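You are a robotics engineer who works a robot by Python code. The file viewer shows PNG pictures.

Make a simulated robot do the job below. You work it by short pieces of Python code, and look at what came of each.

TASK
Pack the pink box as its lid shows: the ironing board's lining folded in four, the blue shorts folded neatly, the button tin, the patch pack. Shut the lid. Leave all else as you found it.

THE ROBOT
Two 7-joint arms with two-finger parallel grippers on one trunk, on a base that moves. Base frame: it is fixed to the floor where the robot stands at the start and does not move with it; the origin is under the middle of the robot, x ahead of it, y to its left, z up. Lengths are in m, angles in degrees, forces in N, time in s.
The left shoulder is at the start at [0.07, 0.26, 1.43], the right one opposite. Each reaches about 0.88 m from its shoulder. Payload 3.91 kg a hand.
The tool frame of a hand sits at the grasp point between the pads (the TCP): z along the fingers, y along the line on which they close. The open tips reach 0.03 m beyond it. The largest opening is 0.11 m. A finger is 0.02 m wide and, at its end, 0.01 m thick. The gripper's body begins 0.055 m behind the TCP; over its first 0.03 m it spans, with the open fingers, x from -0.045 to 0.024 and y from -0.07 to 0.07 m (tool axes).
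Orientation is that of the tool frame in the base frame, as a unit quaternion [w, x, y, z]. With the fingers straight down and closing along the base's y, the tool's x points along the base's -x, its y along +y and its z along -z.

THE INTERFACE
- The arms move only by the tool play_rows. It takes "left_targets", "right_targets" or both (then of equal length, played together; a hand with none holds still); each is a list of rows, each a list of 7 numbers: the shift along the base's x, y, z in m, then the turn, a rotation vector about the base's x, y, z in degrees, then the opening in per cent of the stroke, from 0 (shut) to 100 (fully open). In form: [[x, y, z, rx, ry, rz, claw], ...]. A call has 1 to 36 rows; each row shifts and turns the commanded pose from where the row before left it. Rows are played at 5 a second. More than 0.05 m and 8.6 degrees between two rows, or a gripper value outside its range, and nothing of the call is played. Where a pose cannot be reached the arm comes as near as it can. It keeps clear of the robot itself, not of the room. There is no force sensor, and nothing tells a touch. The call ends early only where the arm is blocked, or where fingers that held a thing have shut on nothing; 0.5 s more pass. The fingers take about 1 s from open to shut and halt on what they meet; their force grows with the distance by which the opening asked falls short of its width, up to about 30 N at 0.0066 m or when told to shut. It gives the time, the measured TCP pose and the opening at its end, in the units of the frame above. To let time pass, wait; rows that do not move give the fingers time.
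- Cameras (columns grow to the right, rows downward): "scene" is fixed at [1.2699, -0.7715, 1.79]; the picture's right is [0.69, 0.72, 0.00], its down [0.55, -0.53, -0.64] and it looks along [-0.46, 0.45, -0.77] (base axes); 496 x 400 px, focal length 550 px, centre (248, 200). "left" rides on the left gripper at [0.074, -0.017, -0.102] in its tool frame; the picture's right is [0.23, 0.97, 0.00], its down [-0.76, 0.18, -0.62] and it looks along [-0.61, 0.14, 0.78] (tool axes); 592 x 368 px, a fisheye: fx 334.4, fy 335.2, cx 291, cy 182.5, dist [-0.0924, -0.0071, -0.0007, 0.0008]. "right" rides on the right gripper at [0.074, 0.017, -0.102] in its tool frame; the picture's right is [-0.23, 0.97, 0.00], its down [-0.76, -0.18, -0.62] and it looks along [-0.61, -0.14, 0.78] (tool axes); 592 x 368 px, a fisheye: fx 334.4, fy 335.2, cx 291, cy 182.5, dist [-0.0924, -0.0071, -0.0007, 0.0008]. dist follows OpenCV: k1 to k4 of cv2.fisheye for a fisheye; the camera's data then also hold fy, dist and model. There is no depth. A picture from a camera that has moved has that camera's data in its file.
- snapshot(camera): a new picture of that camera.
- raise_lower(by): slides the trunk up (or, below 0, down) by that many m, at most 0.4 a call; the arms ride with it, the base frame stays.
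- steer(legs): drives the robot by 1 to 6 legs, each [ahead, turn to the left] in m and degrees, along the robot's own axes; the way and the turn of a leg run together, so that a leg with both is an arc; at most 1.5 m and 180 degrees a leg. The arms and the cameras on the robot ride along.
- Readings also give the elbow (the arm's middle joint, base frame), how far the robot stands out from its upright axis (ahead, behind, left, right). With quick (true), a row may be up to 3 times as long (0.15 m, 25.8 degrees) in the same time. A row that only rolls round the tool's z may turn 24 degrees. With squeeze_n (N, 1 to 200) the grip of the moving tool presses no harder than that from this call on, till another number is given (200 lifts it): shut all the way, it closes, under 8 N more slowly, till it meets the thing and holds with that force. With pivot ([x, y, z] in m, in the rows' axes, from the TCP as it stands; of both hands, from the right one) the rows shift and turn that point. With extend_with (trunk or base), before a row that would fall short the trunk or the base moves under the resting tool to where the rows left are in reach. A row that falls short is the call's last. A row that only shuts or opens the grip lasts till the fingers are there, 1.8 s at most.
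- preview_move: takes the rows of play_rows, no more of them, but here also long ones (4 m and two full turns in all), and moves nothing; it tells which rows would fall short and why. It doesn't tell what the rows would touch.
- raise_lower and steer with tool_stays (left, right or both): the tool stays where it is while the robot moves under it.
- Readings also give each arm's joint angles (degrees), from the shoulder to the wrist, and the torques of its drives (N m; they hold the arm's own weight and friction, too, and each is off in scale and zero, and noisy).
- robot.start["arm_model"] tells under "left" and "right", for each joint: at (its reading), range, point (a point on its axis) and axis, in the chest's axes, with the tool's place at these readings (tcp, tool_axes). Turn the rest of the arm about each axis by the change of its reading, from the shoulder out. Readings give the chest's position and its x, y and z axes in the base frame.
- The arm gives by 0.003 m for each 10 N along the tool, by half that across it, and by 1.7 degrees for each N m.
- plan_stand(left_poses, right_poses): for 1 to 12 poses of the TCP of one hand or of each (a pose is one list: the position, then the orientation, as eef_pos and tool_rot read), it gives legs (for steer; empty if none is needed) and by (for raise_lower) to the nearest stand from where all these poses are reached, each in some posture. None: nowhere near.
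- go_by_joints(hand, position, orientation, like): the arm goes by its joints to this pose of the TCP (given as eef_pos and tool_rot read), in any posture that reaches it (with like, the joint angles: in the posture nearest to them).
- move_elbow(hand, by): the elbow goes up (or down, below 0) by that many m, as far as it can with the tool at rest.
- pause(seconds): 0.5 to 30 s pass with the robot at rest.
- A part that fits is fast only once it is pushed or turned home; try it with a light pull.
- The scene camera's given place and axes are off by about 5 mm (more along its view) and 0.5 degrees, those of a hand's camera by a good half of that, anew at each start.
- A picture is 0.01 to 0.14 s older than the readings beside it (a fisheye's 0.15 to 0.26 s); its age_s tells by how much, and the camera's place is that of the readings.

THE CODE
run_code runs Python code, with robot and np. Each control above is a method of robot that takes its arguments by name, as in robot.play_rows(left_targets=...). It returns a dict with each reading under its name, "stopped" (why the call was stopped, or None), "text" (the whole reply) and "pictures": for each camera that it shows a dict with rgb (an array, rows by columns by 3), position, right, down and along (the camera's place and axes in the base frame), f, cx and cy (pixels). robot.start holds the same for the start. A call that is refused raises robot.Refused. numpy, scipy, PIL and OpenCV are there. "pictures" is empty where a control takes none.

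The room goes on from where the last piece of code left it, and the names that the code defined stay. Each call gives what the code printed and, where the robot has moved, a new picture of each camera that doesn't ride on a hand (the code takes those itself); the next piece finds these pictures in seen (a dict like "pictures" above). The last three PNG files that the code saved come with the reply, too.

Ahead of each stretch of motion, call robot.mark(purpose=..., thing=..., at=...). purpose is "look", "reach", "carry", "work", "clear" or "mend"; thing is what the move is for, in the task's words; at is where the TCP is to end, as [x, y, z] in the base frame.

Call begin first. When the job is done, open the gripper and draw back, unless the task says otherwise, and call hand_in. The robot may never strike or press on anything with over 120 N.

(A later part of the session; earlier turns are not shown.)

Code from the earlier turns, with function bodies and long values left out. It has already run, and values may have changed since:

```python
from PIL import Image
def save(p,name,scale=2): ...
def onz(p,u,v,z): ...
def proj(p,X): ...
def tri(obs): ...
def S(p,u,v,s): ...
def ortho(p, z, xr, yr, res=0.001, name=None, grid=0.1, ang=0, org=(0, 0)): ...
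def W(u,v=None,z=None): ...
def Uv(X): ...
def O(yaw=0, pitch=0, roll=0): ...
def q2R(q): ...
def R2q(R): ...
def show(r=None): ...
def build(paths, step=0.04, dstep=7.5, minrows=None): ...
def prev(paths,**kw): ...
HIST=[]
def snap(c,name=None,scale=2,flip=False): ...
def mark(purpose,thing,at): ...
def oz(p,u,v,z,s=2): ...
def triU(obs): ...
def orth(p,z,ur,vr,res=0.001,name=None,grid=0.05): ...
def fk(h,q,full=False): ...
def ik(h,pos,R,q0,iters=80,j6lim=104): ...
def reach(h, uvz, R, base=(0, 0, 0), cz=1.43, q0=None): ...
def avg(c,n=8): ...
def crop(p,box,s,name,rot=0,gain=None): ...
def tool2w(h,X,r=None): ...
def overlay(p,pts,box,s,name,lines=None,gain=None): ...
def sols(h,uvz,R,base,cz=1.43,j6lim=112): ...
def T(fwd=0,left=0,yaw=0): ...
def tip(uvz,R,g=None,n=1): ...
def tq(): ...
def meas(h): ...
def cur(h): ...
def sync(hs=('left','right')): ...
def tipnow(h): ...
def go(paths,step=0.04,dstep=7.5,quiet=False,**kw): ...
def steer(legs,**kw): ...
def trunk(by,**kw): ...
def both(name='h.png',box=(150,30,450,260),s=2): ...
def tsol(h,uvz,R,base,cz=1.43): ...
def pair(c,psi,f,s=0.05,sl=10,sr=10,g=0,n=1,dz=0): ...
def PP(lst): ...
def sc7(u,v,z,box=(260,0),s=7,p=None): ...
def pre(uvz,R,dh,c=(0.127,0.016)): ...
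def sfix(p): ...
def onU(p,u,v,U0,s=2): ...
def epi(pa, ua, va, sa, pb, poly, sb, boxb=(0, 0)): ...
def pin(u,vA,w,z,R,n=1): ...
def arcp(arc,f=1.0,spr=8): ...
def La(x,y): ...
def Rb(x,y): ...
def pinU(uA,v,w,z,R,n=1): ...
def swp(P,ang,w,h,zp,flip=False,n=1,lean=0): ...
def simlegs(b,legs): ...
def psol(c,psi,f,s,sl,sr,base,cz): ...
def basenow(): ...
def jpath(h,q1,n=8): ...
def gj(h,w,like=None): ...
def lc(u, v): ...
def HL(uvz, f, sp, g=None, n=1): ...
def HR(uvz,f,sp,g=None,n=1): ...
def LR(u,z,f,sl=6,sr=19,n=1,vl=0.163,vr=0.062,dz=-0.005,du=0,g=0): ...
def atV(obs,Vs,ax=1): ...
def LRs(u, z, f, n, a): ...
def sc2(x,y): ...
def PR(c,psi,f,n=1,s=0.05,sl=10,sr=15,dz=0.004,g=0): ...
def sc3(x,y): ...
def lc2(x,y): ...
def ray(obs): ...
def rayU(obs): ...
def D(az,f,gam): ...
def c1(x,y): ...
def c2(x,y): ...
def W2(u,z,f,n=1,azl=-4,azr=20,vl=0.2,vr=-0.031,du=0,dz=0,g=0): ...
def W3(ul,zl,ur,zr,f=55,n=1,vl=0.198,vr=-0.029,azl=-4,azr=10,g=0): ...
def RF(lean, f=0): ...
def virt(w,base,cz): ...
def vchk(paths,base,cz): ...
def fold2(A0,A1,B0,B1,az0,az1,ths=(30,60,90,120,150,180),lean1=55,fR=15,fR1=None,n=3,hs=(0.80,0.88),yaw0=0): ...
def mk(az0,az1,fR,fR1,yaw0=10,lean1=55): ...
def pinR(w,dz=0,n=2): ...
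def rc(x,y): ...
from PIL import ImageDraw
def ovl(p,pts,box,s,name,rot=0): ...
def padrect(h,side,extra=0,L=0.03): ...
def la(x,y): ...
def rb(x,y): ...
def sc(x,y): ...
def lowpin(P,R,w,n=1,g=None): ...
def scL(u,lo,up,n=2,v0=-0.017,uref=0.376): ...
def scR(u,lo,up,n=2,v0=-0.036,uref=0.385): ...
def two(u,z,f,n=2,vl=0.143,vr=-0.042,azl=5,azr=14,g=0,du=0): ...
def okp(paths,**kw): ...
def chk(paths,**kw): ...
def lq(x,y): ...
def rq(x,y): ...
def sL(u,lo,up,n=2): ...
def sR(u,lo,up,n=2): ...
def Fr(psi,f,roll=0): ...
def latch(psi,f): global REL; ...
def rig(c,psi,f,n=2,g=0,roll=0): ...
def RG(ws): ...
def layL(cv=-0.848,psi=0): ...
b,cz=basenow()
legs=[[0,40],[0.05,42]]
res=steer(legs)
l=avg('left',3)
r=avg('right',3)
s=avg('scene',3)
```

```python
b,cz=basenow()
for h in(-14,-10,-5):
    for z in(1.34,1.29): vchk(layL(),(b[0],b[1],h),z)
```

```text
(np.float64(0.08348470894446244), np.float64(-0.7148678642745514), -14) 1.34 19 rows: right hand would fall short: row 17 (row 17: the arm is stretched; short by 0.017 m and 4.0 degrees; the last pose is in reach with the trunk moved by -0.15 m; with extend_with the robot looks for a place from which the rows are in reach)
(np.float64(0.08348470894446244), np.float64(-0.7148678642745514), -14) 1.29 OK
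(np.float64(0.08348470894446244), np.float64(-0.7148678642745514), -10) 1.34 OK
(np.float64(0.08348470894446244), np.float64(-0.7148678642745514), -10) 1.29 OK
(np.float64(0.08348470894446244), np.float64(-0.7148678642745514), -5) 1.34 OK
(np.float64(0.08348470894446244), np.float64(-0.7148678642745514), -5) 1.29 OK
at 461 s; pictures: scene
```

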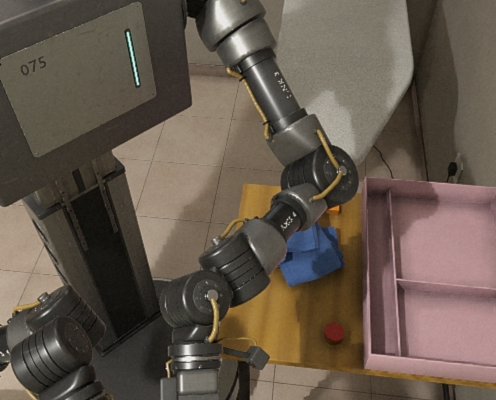

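```python
res=steer([[0,37]]); print(tipnow('left'),tipnow('right'))
b,cz=basenow(); print(b)
c1=latch(8+(b[2]-27.9),66); print(c1)
p=RG([rig((0.76,-0.85,1.05),-5,64,3),rig((0.85,-0.848,1.0),0,60,3)])
if not res['stopped'] and chk(p):
    go(p)
    l=avg('left',3); r=avg('right',3); s=avg('scene',3); save(l,'l.png',2); save(r,'r.png',2); save(s,'s.png',2)
```

```text
t 463.2 stopped None base [ 0.0838 -0.7156] -4.9 chest z 1.3396
  left UVz [ 0.6374 -0.9277  1.073 ] ypr [-130.4    6.2   66.6] w 0.0067 j [51.7, 2.8, -77.4, 94.0, 0.2, -55.4, -26.1] elb [ 0.4749 -0.5006  1.11  ]
  right UVz [ 0.6089 -1.0132  1.0694] ypr [ 77.2   4.6 -66.6] w 0.0041 j [14.8, 16.7, -38.6, 127.0, 69.3, -63.2, -111.4] elb [ 0.2393 -1.0818  0.99  ]
[ 0.6575 -0.9465  1.0612] [ 0.636  -1.0183  1.0575]
(np.float64(0.08376909861850602), np.float64(-0.7156222663644858), -4.899999999999999)
[ 0.6468 -0.9824  1.0594]
8 rows: every row is in reach
t 466.0 stopped None base [ 0.0838 -0.7156] -5.0 chest z 1.3393
  left UVz [ 0.8198 -0.8017  1.0163] ypr [-104.9    8.    60.9] w 0.0063 j [53.1, 4.1, -66.4, 66.9, 0.0, -48.7, -22.0] elb [ 0.4847 -0.4918  1.121 ]
  right UVz [ 0.8313 -0.8912  1.0121] ypr [101.3   5.8 -60.8] w 0.0041 j [37.9, 6.0, -24.2, 72.4, -16.2, -42.0, -57.0] elb [ 0.3815 -1.0307  1.059 ]
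  tips [ 0.8446 -0.8104  1.0018] [ 0.8567 -0.8846  0.9976] meas-cmd [array([-0.3,  0.5, -0.6]), array([ 1.6,  0.6, -0.1])]
at 467 s; pictures: scene, l.png, r.png, s.png
```

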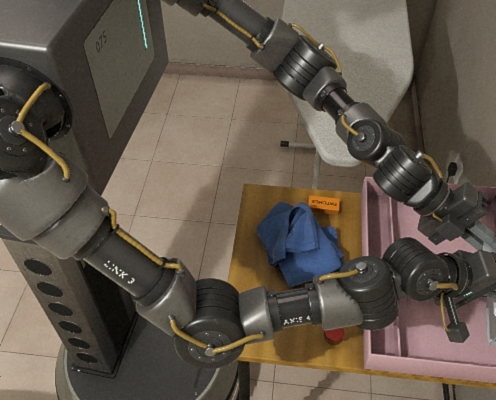

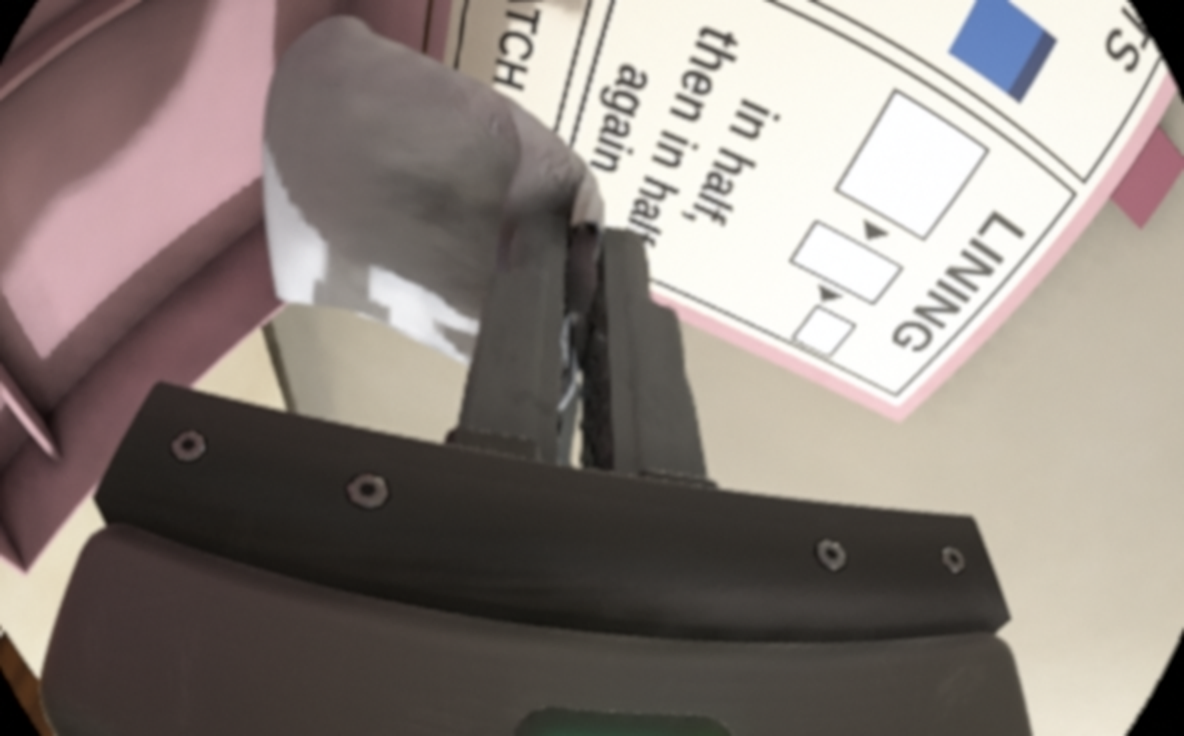

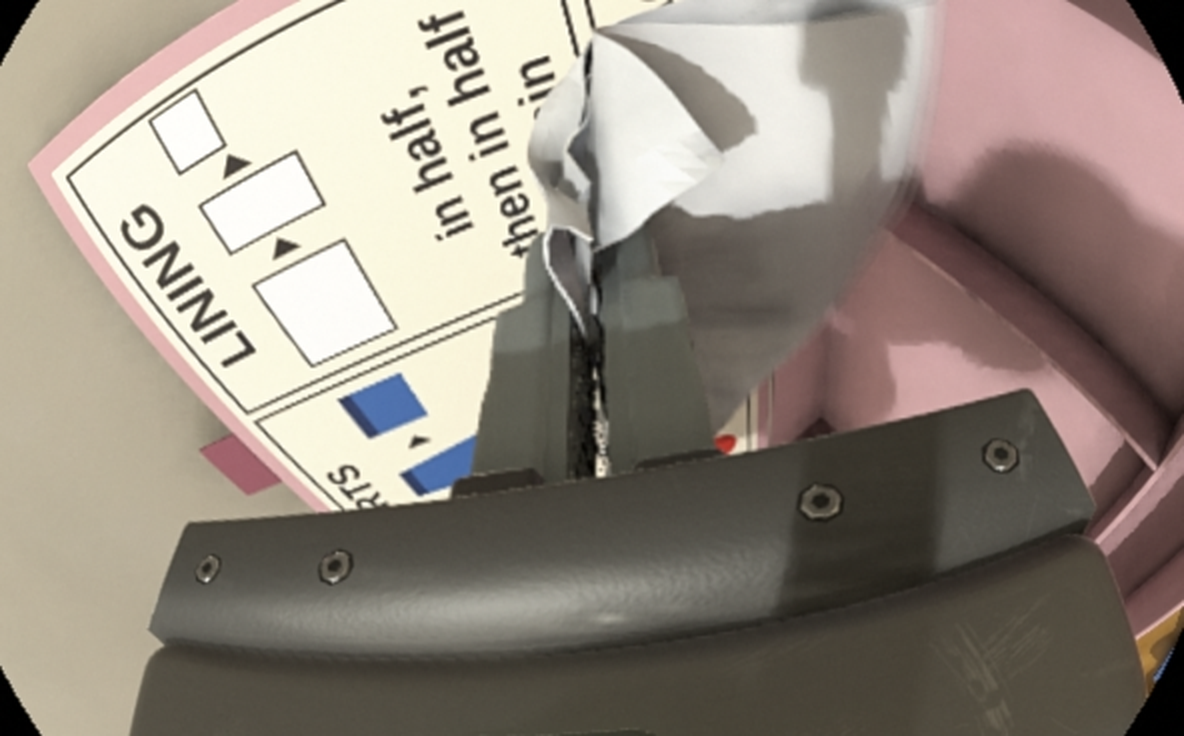

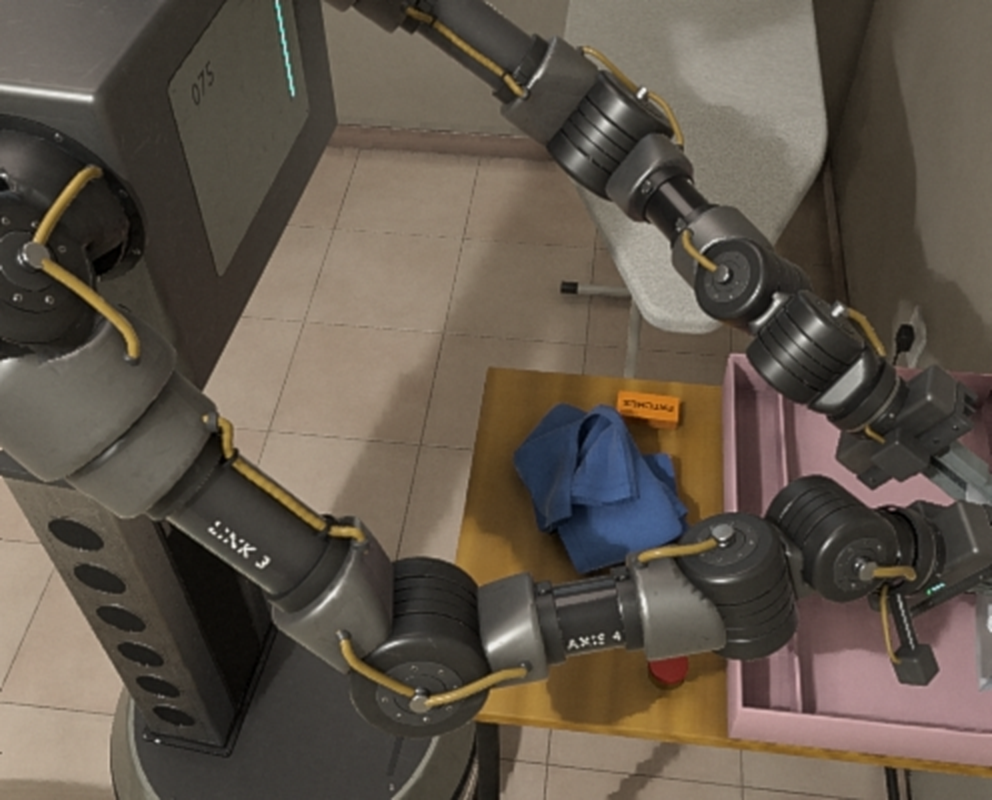

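```python
l=avg('left',4); r=avg('right',4); s=avg('scene',4); sf=sfix(s)
def seg(a,b,n=12): return [np.array(a)+(np.array(b)-np.array(a))*t for t in np.linspace(0,1,n)]
def rect(u0,u1,v0,v1,z): return seg((u0,v0,z),(u1,v0,z))+seg((u1,v0,z),(u1,v1,z))+seg((u1,v1,z),(u0,v1,z))+seg((u0,v1,z),(u0,v0,z))
def ovl2(p,pts,name,s=2):
    im=Image.fromarray(p['rgb']).resize((p['rgb'].shape[1]*s,p['rgb'].shape[0]*s),Image.LANCZOS); d=ImageDraw.Draw(im)
    for line,col in pts:
        q=[(proj(p,W(x))+0.5)*s for x in line]
        for a,b in zip(q[:-1],q[1:]):
            if a[0]>-3000 and b[0]>-3000: d.line([tuple(a),tuple(b)],fill=col,width=1)
    im.save(name)
M=[(rect(0.657,0.94,-0.52,-0.957,0.855),'lime'),(seg((0.717,-0.525,0.829),(0.717,-0.952,0.829)),'yellow'),(seg((0.717,-0.777,0.829),(0.935,-0.777,0.829)),'yellow'),(rect(0.72,0.935,-0.78,-0.952,0.795),'cyan')]
ovl2(l,M,'l.png'); ovl2(r,M,'r.png'); ovl2(sf,M,'s.png')
print(triU([S(l,280,302,2),S(sf,980,688,2)]))
```

```text
(array([ 0.844 , -0.9295,  0.8741]), [0.0042, 0.0042])
at 467 s; pictures: l.png, r.png, s.png
```

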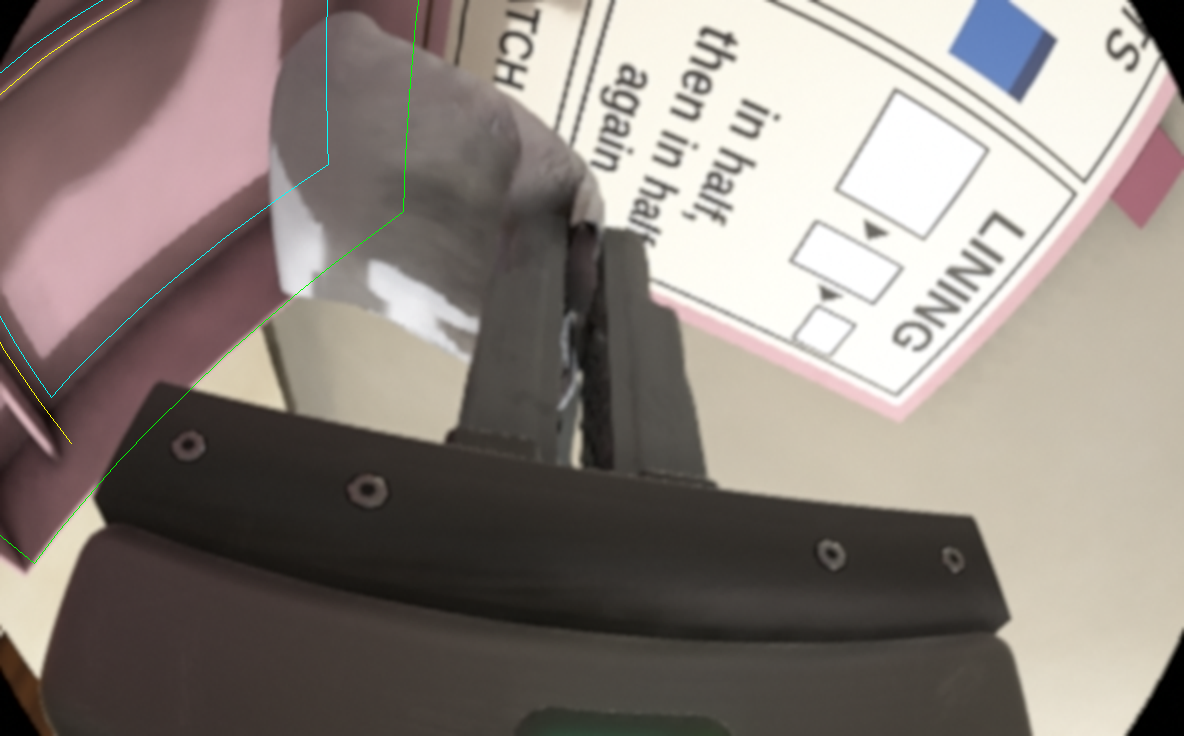

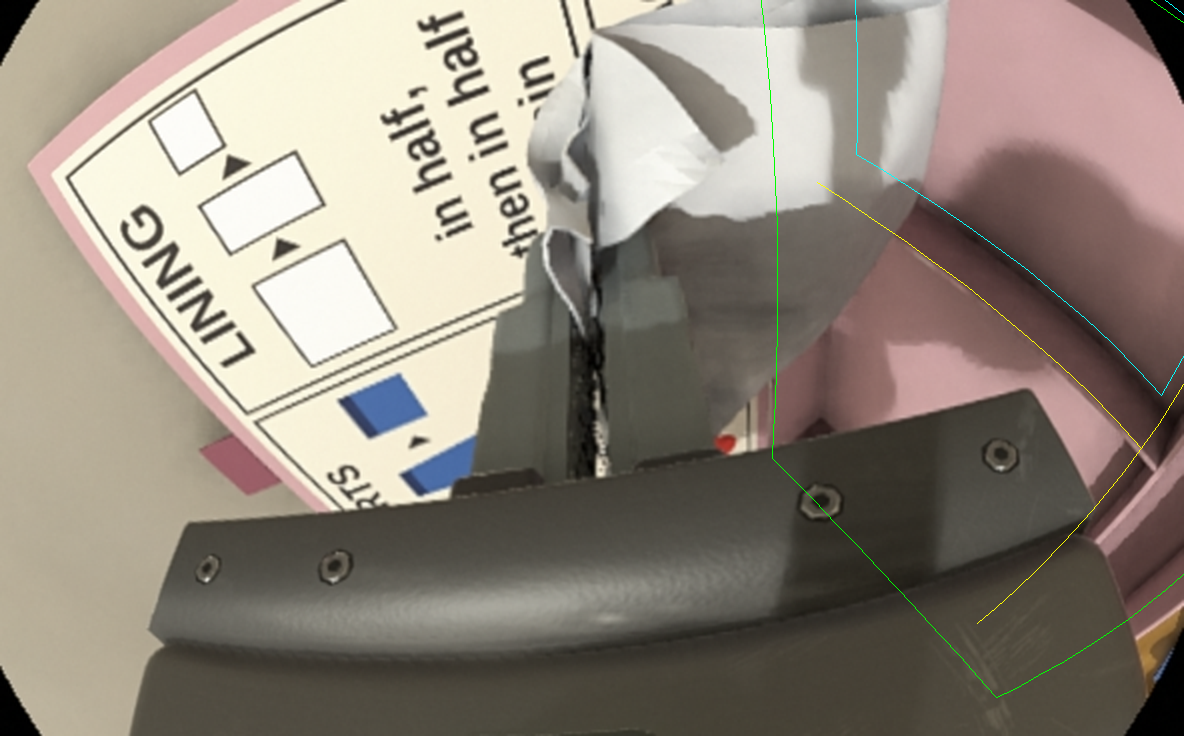

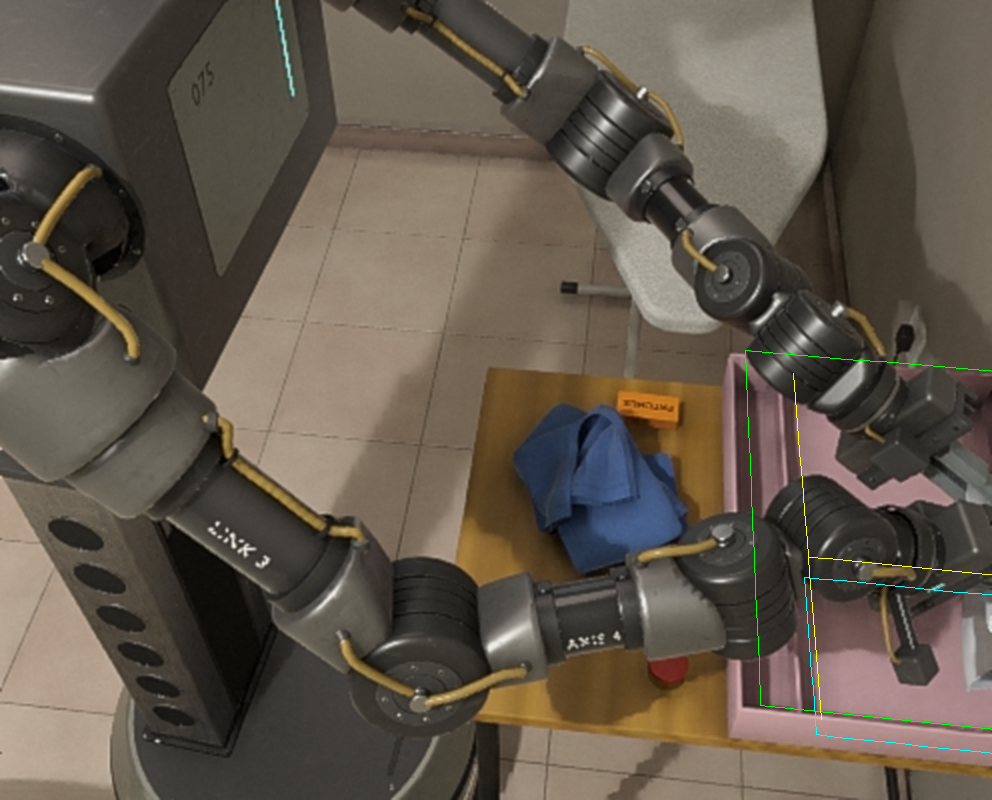

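```python
print('divider right end',oz(l,55,455,0.829),'junction',oz(r,1155,470,0.829),'front right rim',oz(l,27,573,0.855))
print('raw scene',triU([S(l,55,455,2),S(s,801,712,2)]),triU([S(l,27,573,2),S(s,737,708,2)]))
print('fix scene',triU([S(l,55,455,2),S(sf,801,712,2)]),triU([S(l,27,573,2),S(sf,737,708,2)]))
print('junction',triU([S(r,1155,470,2),S(s,795,558,2)]),triU([S(r,1155,470,2),S(sf,795,558,2)]))
print('cross divider',[oz(r,*q,0.829) for q in[(890,230),(1000,310),(1100,405)]])
print('floor/divider foot',[oz(r,*q,0.795) for q in[(920,200),(1000,250),(1100,338)]])
print('floor right wall',[oz(l,*q,0.795) for q in[(50,415),(130,330),(200,268),(265,222)]],'rim',[oz(l,*q,0.855) for q in[(100,492),(200,385),(275,308)]])
print('cloth corner',triU([S(l,280,294,2),S(s,980,688,2)]), atV(S(l,350,14,2),[0.86,0.87,0.88],2))
```

```text
divider right end [ 0.7055 -0.9484  0.829 ] junction [ 0.7036 -0.7746  0.829 ] front right rim [ 0.6492 -0.957   0.855 ]
raw scene (array([ 0.7111, -0.9441,  0.8342]), [0.0049, 0.0049]) (array([ 0.6516, -0.9571,  0.8555]), [0.0024, 0.0024])
fix scene (array([ 0.7024, -0.9479,  0.8284]), [0.0032, 0.0032]) (array([ 0.6417, -0.9621,  0.8499]), [0.0052, 0.0052])
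junction (array([ 0.7118, -0.7991,  0.8586]), [0.0043, 0.0043]) (array([ 0.7039, -0.7813,  0.8335]), [0.0019, 0.0019])
cross divider [array([ 0.8849, -0.7772,  0.829 ]), array([ 0.8154, -0.7786,  0.829 ]), array([ 0.7482, -0.7765,  0.829 ])]
floor/divider foot [array([ 0.8892, -0.7761,  0.795 ]), array([ 0.836 , -0.7796,  0.795 ]), array([ 0.7662, -0.7773,  0.795 ])]
floor right wall [array([ 0.7131, -0.9617,  0.795 ]), array([ 0.7817, -0.96  ,  0.795 ]), array([ 0.8355, -0.9593,  0.795 ]), array([ 0.8842, -0.9623,  0.795 ])] rim [array([ 0.7149, -0.9628,  0.855 ]), array([ 0.7922, -0.9608,  0.855 ]), array([ 0.8462, -0.9545,  0.855 ])]
cloth corner (array([ 0.8533, -0.9273,  0.875 ]), [0.012, 0.012]) [[0.897, -0.815, 0.86], [0.888, -0.808, 0.87], [0.88, -0.802, 0.88]]
at 467 s; pictures: none, as the robot has not moved
```

```python
cv=-0.85
mark('carry',"ironing board's lining",(0.755,-0.85,0.835))
p=RG([rig((0.888,cv,0.965),-2,60,3),rig((0.893,cv,0.928),-3,58,3),rig((0.872,cv,0.897),-3,50,3),rig((0.84,cv,0.866),-3,41,3),rig((0.805,cv,0.836),-3,31,3),rig((0.768,cv,0.812),-3,23,4)])
if chk(p):
    go(p)
    l=avg('left',3); r=avg('right',3); s=avg('scene',3); save(l,'l.png',2); save(r,'r.png',2); crop(s,(340,170,496,400),5,'s.png')
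```

```text
19 rows: every row is in reach
t 472.0 stopped None base [ 0.0838 -0.7157] -5.0 chest z 1.3393
  left UVz [ 0.7559 -0.8035  0.8439] ypr [-100.    15.3   23.7] w 0.003 j [53.5, -9.2, -49.8, 27.0, -34.5, -35.1, -13.7] elb [ 0.4761 -0.5729  1.136 ]
  right UVz [ 0.759  -0.8925  0.8389] ypr [ 92.6  11.7 -24.2] w 0.0044 j [40.0, 0.6, -16.1, 47.0, -33.0, -54.6, -48.2] elb [ 0.3956 -0.9996  1.068 ]
  tips [ 0.7665 -0.8128  0.8174] [ 0.771  -0.8864  0.8121] meas-cmd [array([-0.8,  0.1,  0.4]), array([2.1, 0.8, 4.9])]
at 472 s; pictures: scene, l.png, r.png, s.png
```

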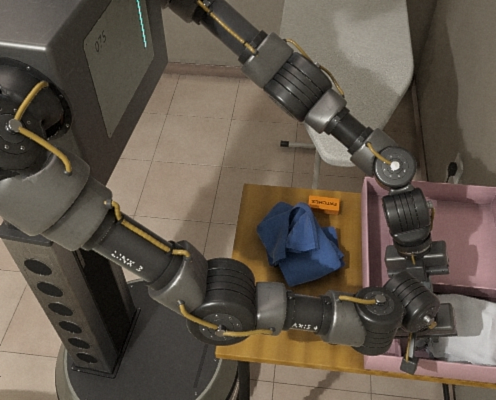

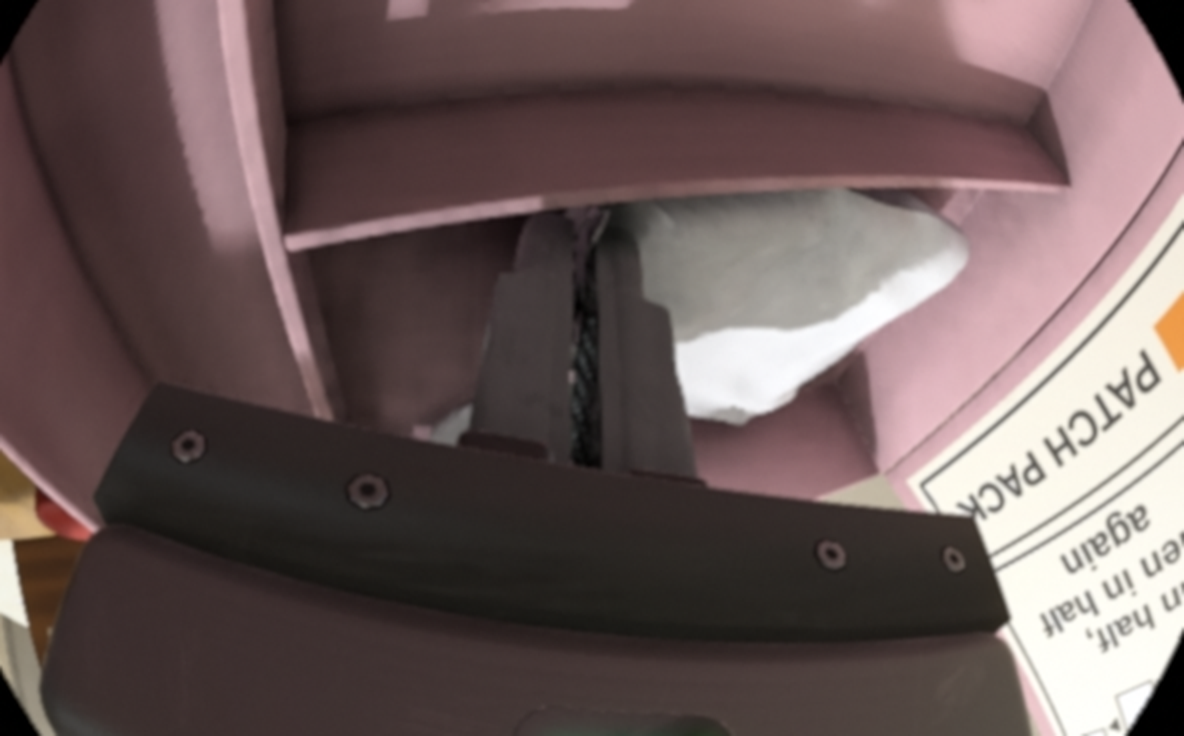

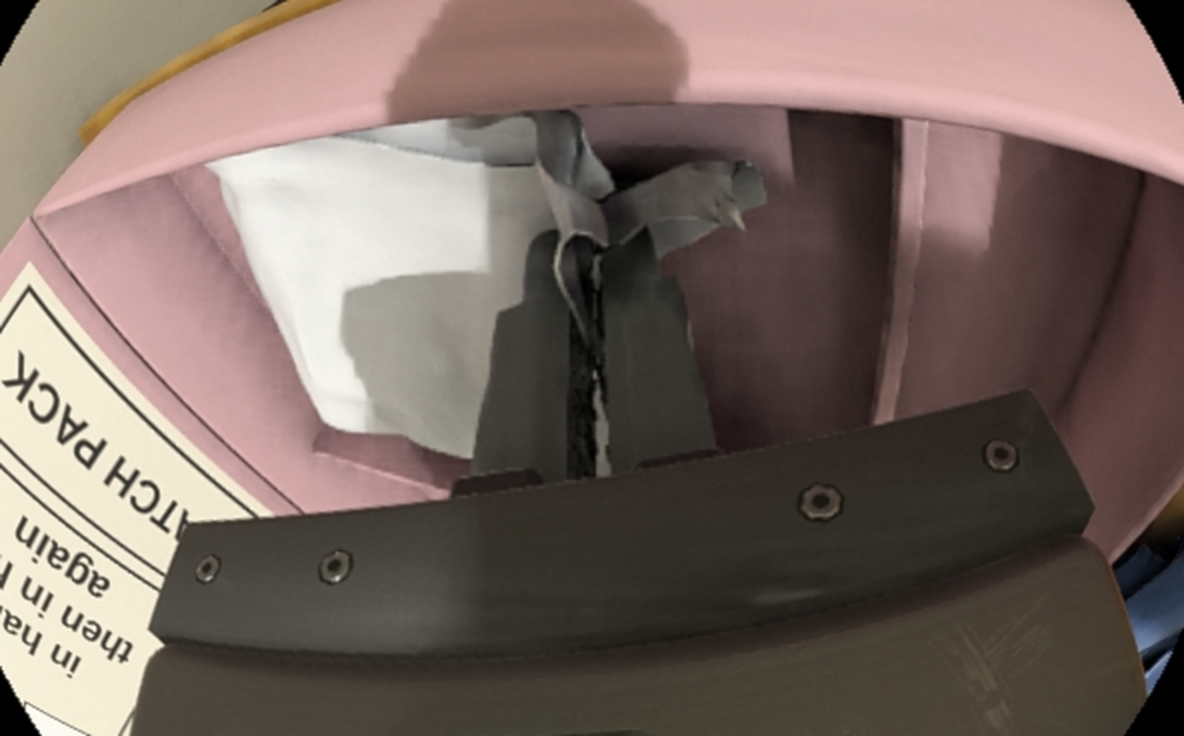

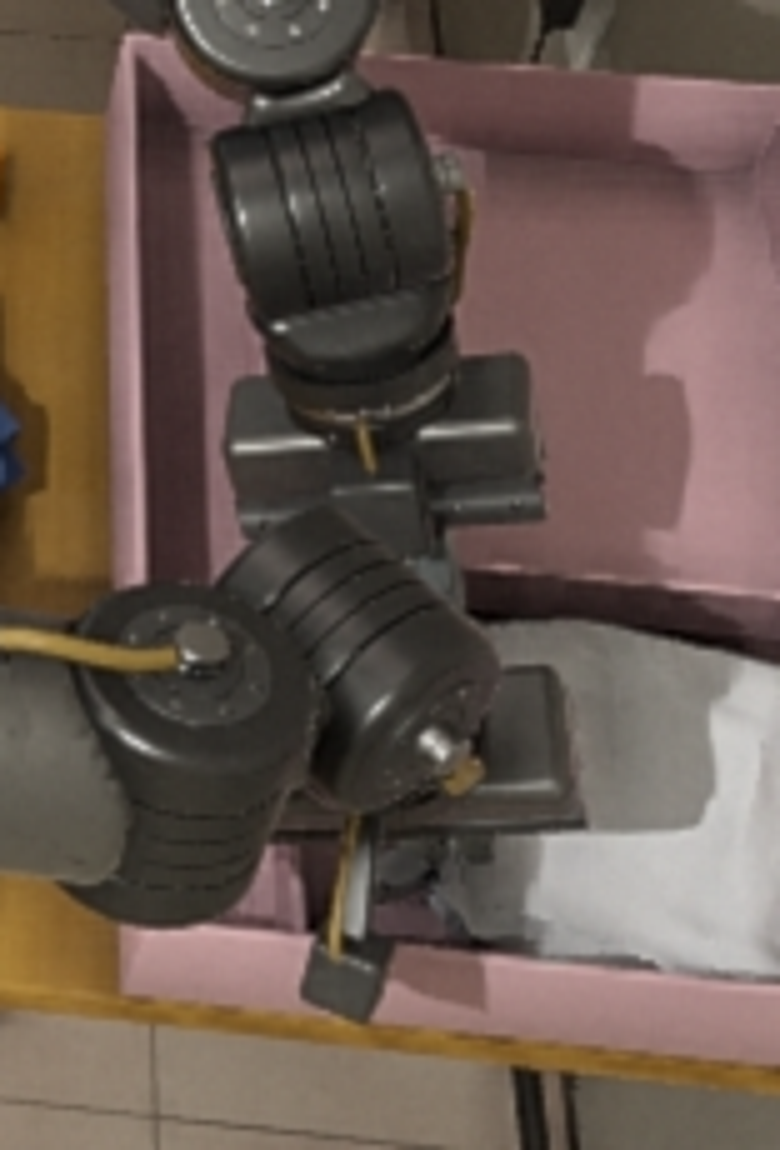

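```python
mark('clear',"ironing board's lining",(0.74,-0.85,0.94))
p=RG([rig((0.763,cv,0.816),-3,19,3,g=18),rig((0.753,cv,0.820),-3,13,3,g=34),rig((0.750,cv,0.845),-3,13,3,g=34),rig((0.76,cv,0.90),-3,20,3,g=34)])
p['left'].append(tip((0.76,-0.76,0.93),D(-30,32,-75),34,2)); p['right'].append(tip((0.775,-0.90,0.93),D(15,28,75),34,2))
if chk(p):
    go(p)
    l=avg('left',3); r=avg('right',3); s=avg('scene',3); save(l,'l.png',2); save(r,'r.png',2); crop(s,(340,170,496,400),5,'s.png')
```

```text
14 rows: every row is in reach
t 475.4 stopped None base [ 0.0838 -0.7156] -5.0 chest z 1.3399
  left UVz [ 0.7461 -0.7529  0.9553] ypr [-107.2    7.9   31.2] w 0.0377 j [48.4, 3.8, -41.1, 68.2, -55.5, -59.3, -3.2] elb [ 0.4734 -0.4851  1.106 ]
  right UVz [ 0.7619 -0.9039  0.9559] ypr [ 91.7   7.2 -27.4] w 0.0377 j [39.9, -0.8, -7.7, 68.4, -47.1, -75.9, -38.6] elb [ 0.3966 -0.9952  1.069 ]
  tips [ 0.7599 -0.7608  0.9299] [ 0.7756 -0.9001  0.9295] meas-cmd [array([-0.1, -0.8, -0.1]), array([ 0.5, -0.2, -0.6])]
at 475 s; pictures: scene, l.png, r.png, s.png
```

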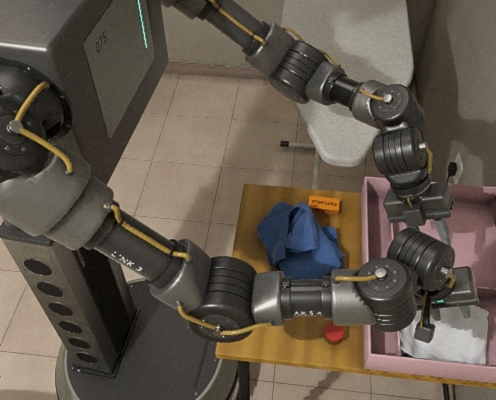

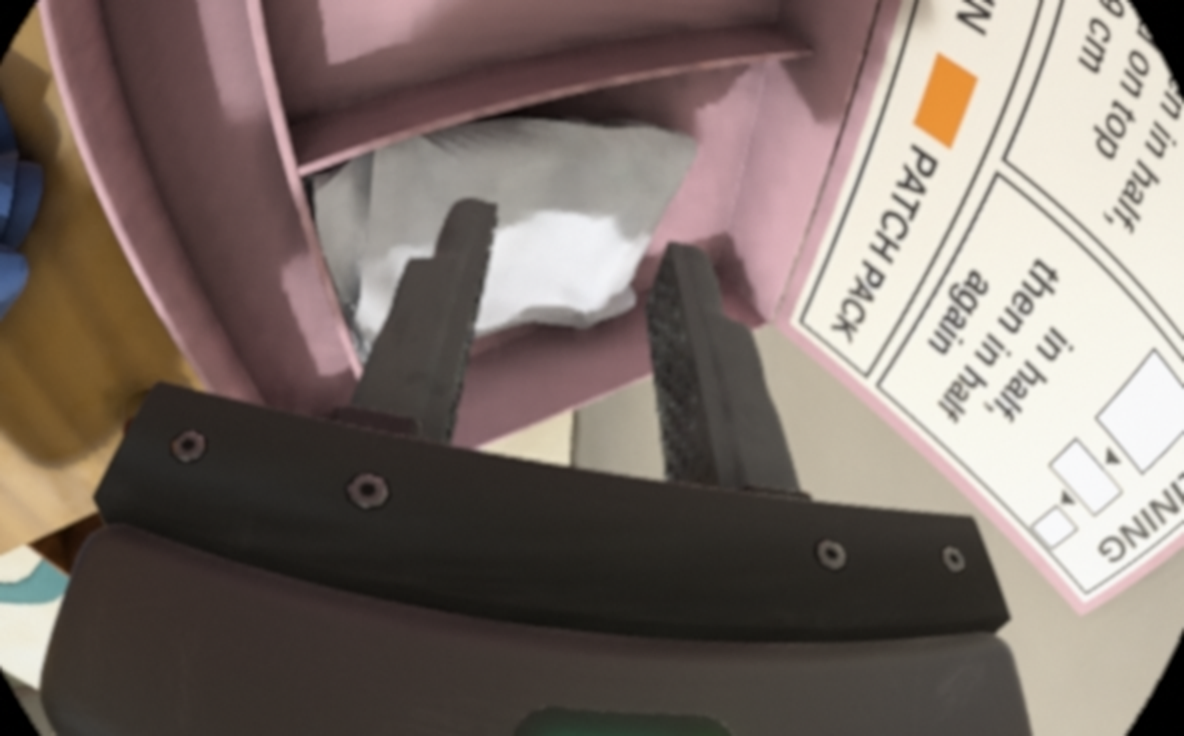

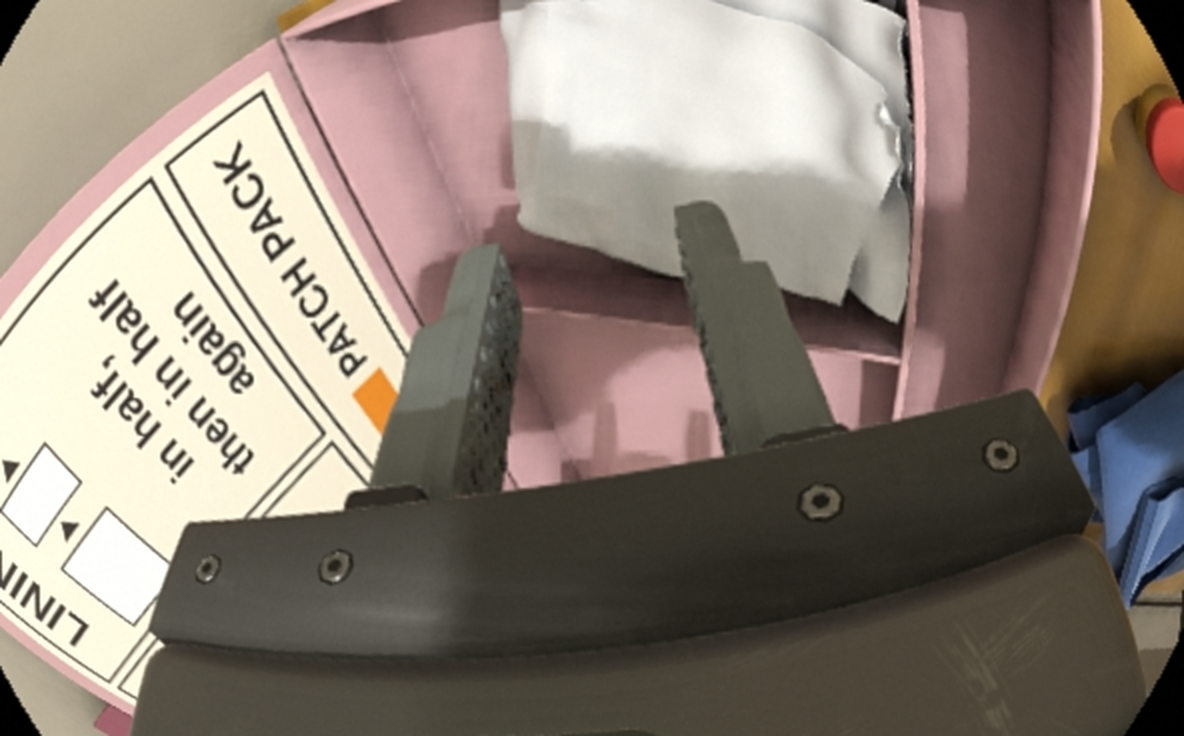

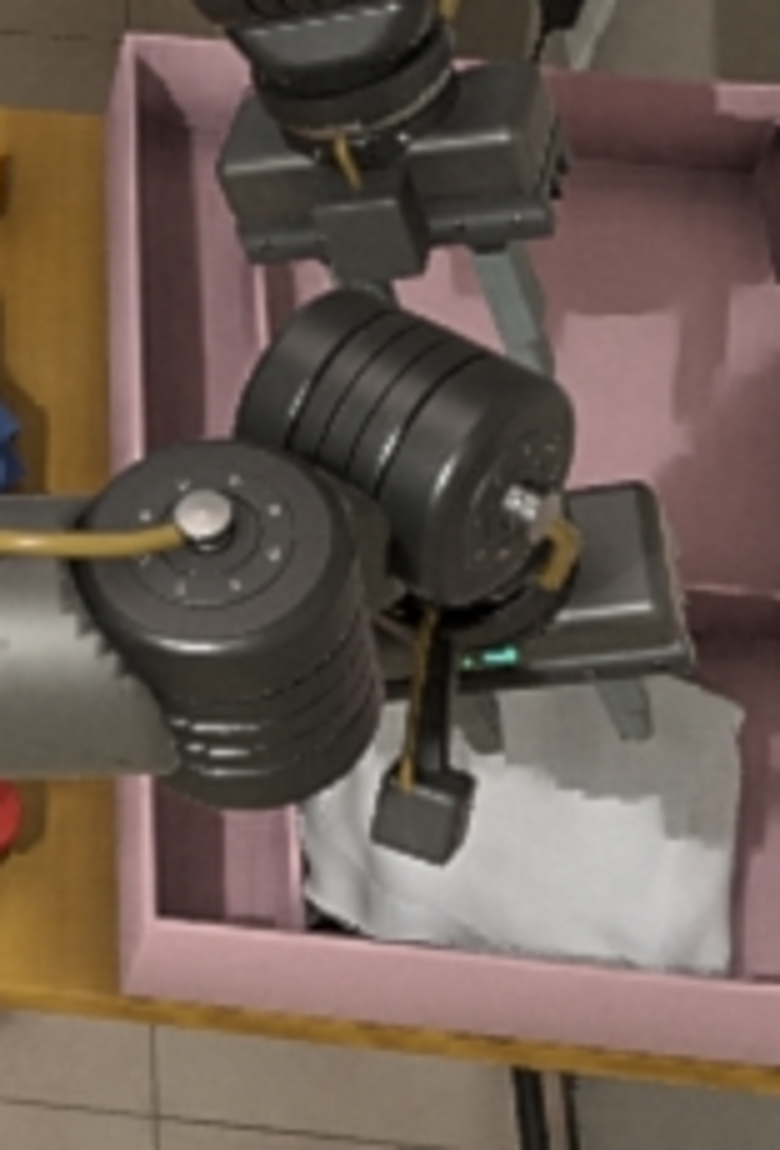

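```python
l=avg('left',6); r=avg('right',6)
orth(l,0.803,(0.66,0.97),(-0.99,-0.74),0.0004,'ol.png'); orth(r,0.803,(0.66,0.97),(-0.99,-0.74),0.0004,'or.png'); crop(r,(390,0,480,180),7,'a.png',gain=(40,250))
```

```text
at 475 s; pictures: ol.png, or.png, a.png
```

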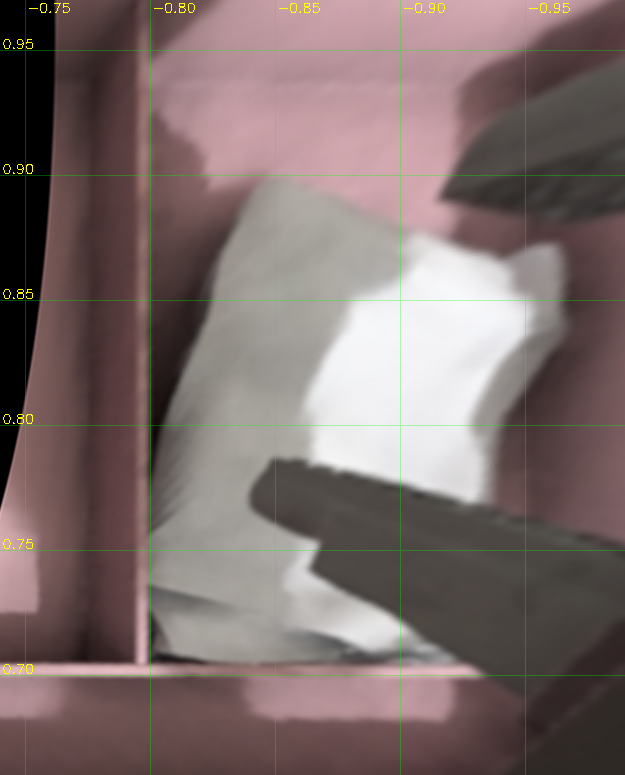

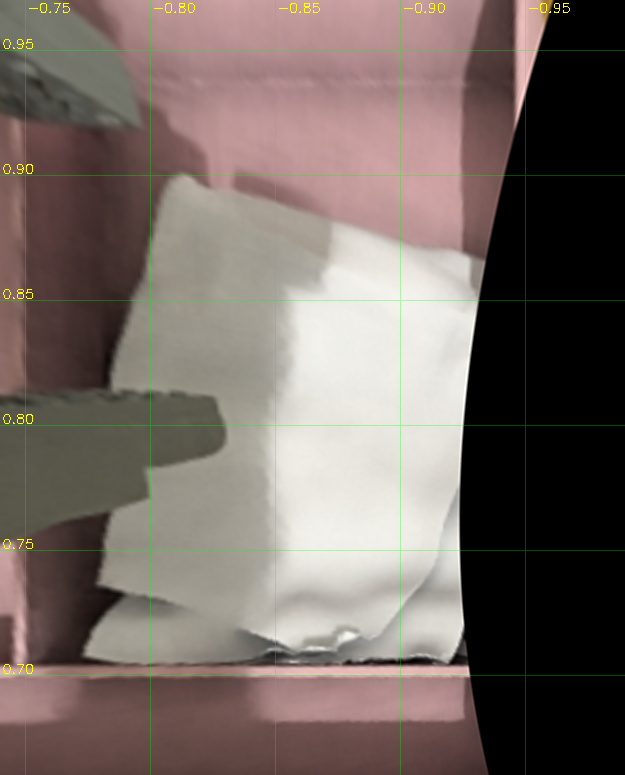

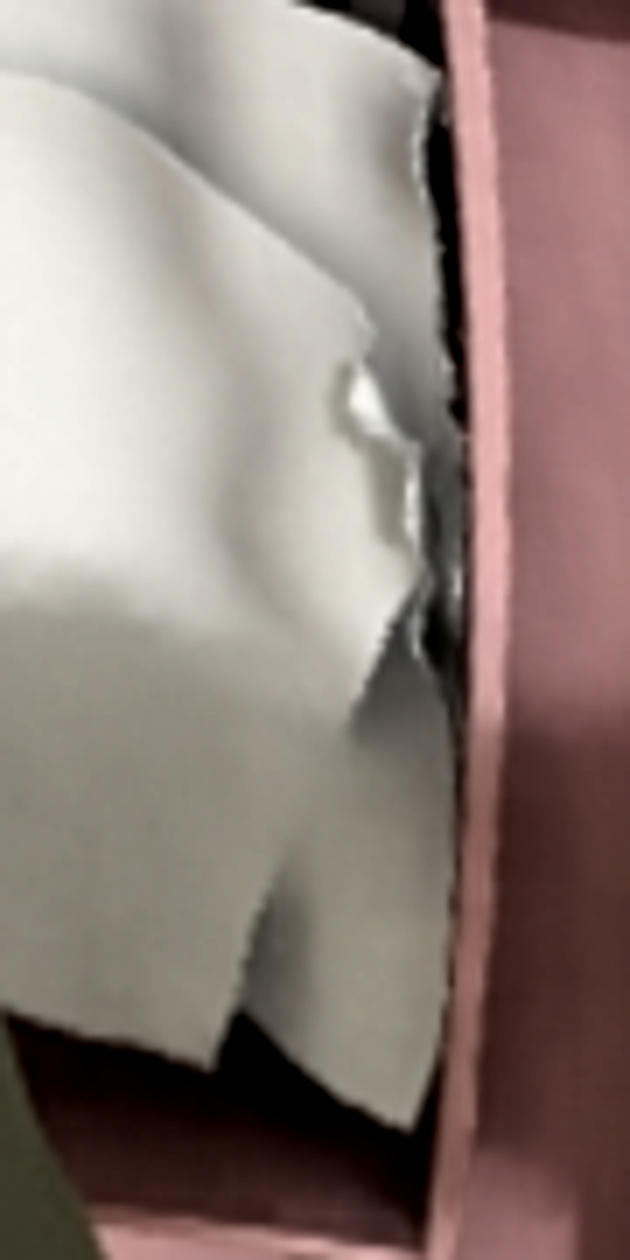

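```python
ss=[q for c,q in HIST if c=='scene']; print(len(ss))
acc=np.mean([q['rgb'].astype(float) for q in ss[-14:-6]],0)
sA=dict(ss[-8]); sA['rgb']=np.clip(acc+0.5,0,255).astype(np.uint8)
crop(sA,(245,190,355,295),11,'a.png',gain=(10,170))
```

```text
105
at 475 s; pictures: a.png
```

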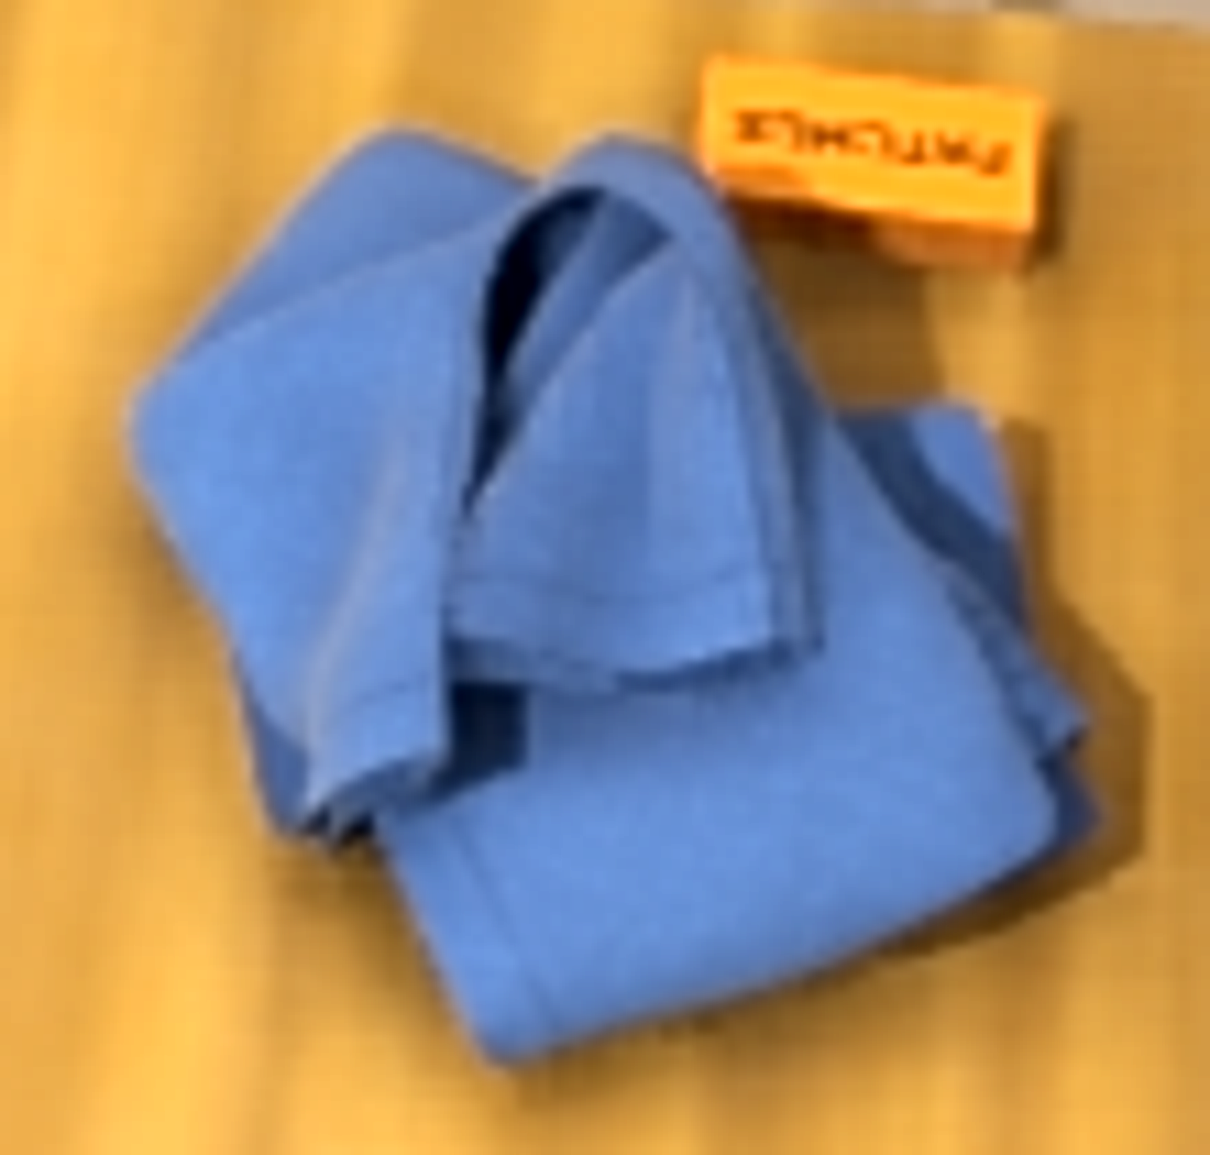

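```python
mark('reach',"blue shorts",(0.51,-0.72,0.99))
p={'left':[HL((0.64,-0.66,0.96),28,8,60,2),HL((0.52,-0.60,0.95),22,6,80,2)],'right':[HR((0.65,-0.82,0.96),26,6,60,2),HR((0.52,-0.745,0.95),22,6,80,2)]}
if chk(p):
    go(p)
    l=avg('left',6); r=avg('right',6); s=avg('scene',3); crop(l,(110,0,470,260),4,'l.png',rot=90,gain=(0,200)); crop(r,(130,0,490,260),4,'r.png',rot=-90,gain=(0,200))
```

```text
8 rows: every row is in reach
t 478.8 stopped None base [ 0.0838 -0.7156] -5.0 chest z 1.3399
  left UVz [ 0.509  -0.5964  0.9784] ypr [-92.2   5.8  22.5] w 0.0884 j [83.8, 21.4, -111.5, 132.2, -80.4, -42.9, 115.7] elb [ 0.5427 -0.3841  1.29  ]
  right UVz [ 0.5089 -0.7473  0.9774] ypr [ 92.    5.4 -22.2] w 0.0877 j [13.2, -5.4, -39.7, 116.2, -10.9, -108.8, -45.6] elb [ 0.2441 -0.9365  0.98  ]
  tips [ 0.5203 -0.5996  0.9508] [ 0.5202 -0.7443  0.9497] meas-cmd [array([0.1, 0.5, 0.7]), array([ 0.1,  0.8, -0.3])]
at 479 s; pictures: scene, l.png, r.png
```

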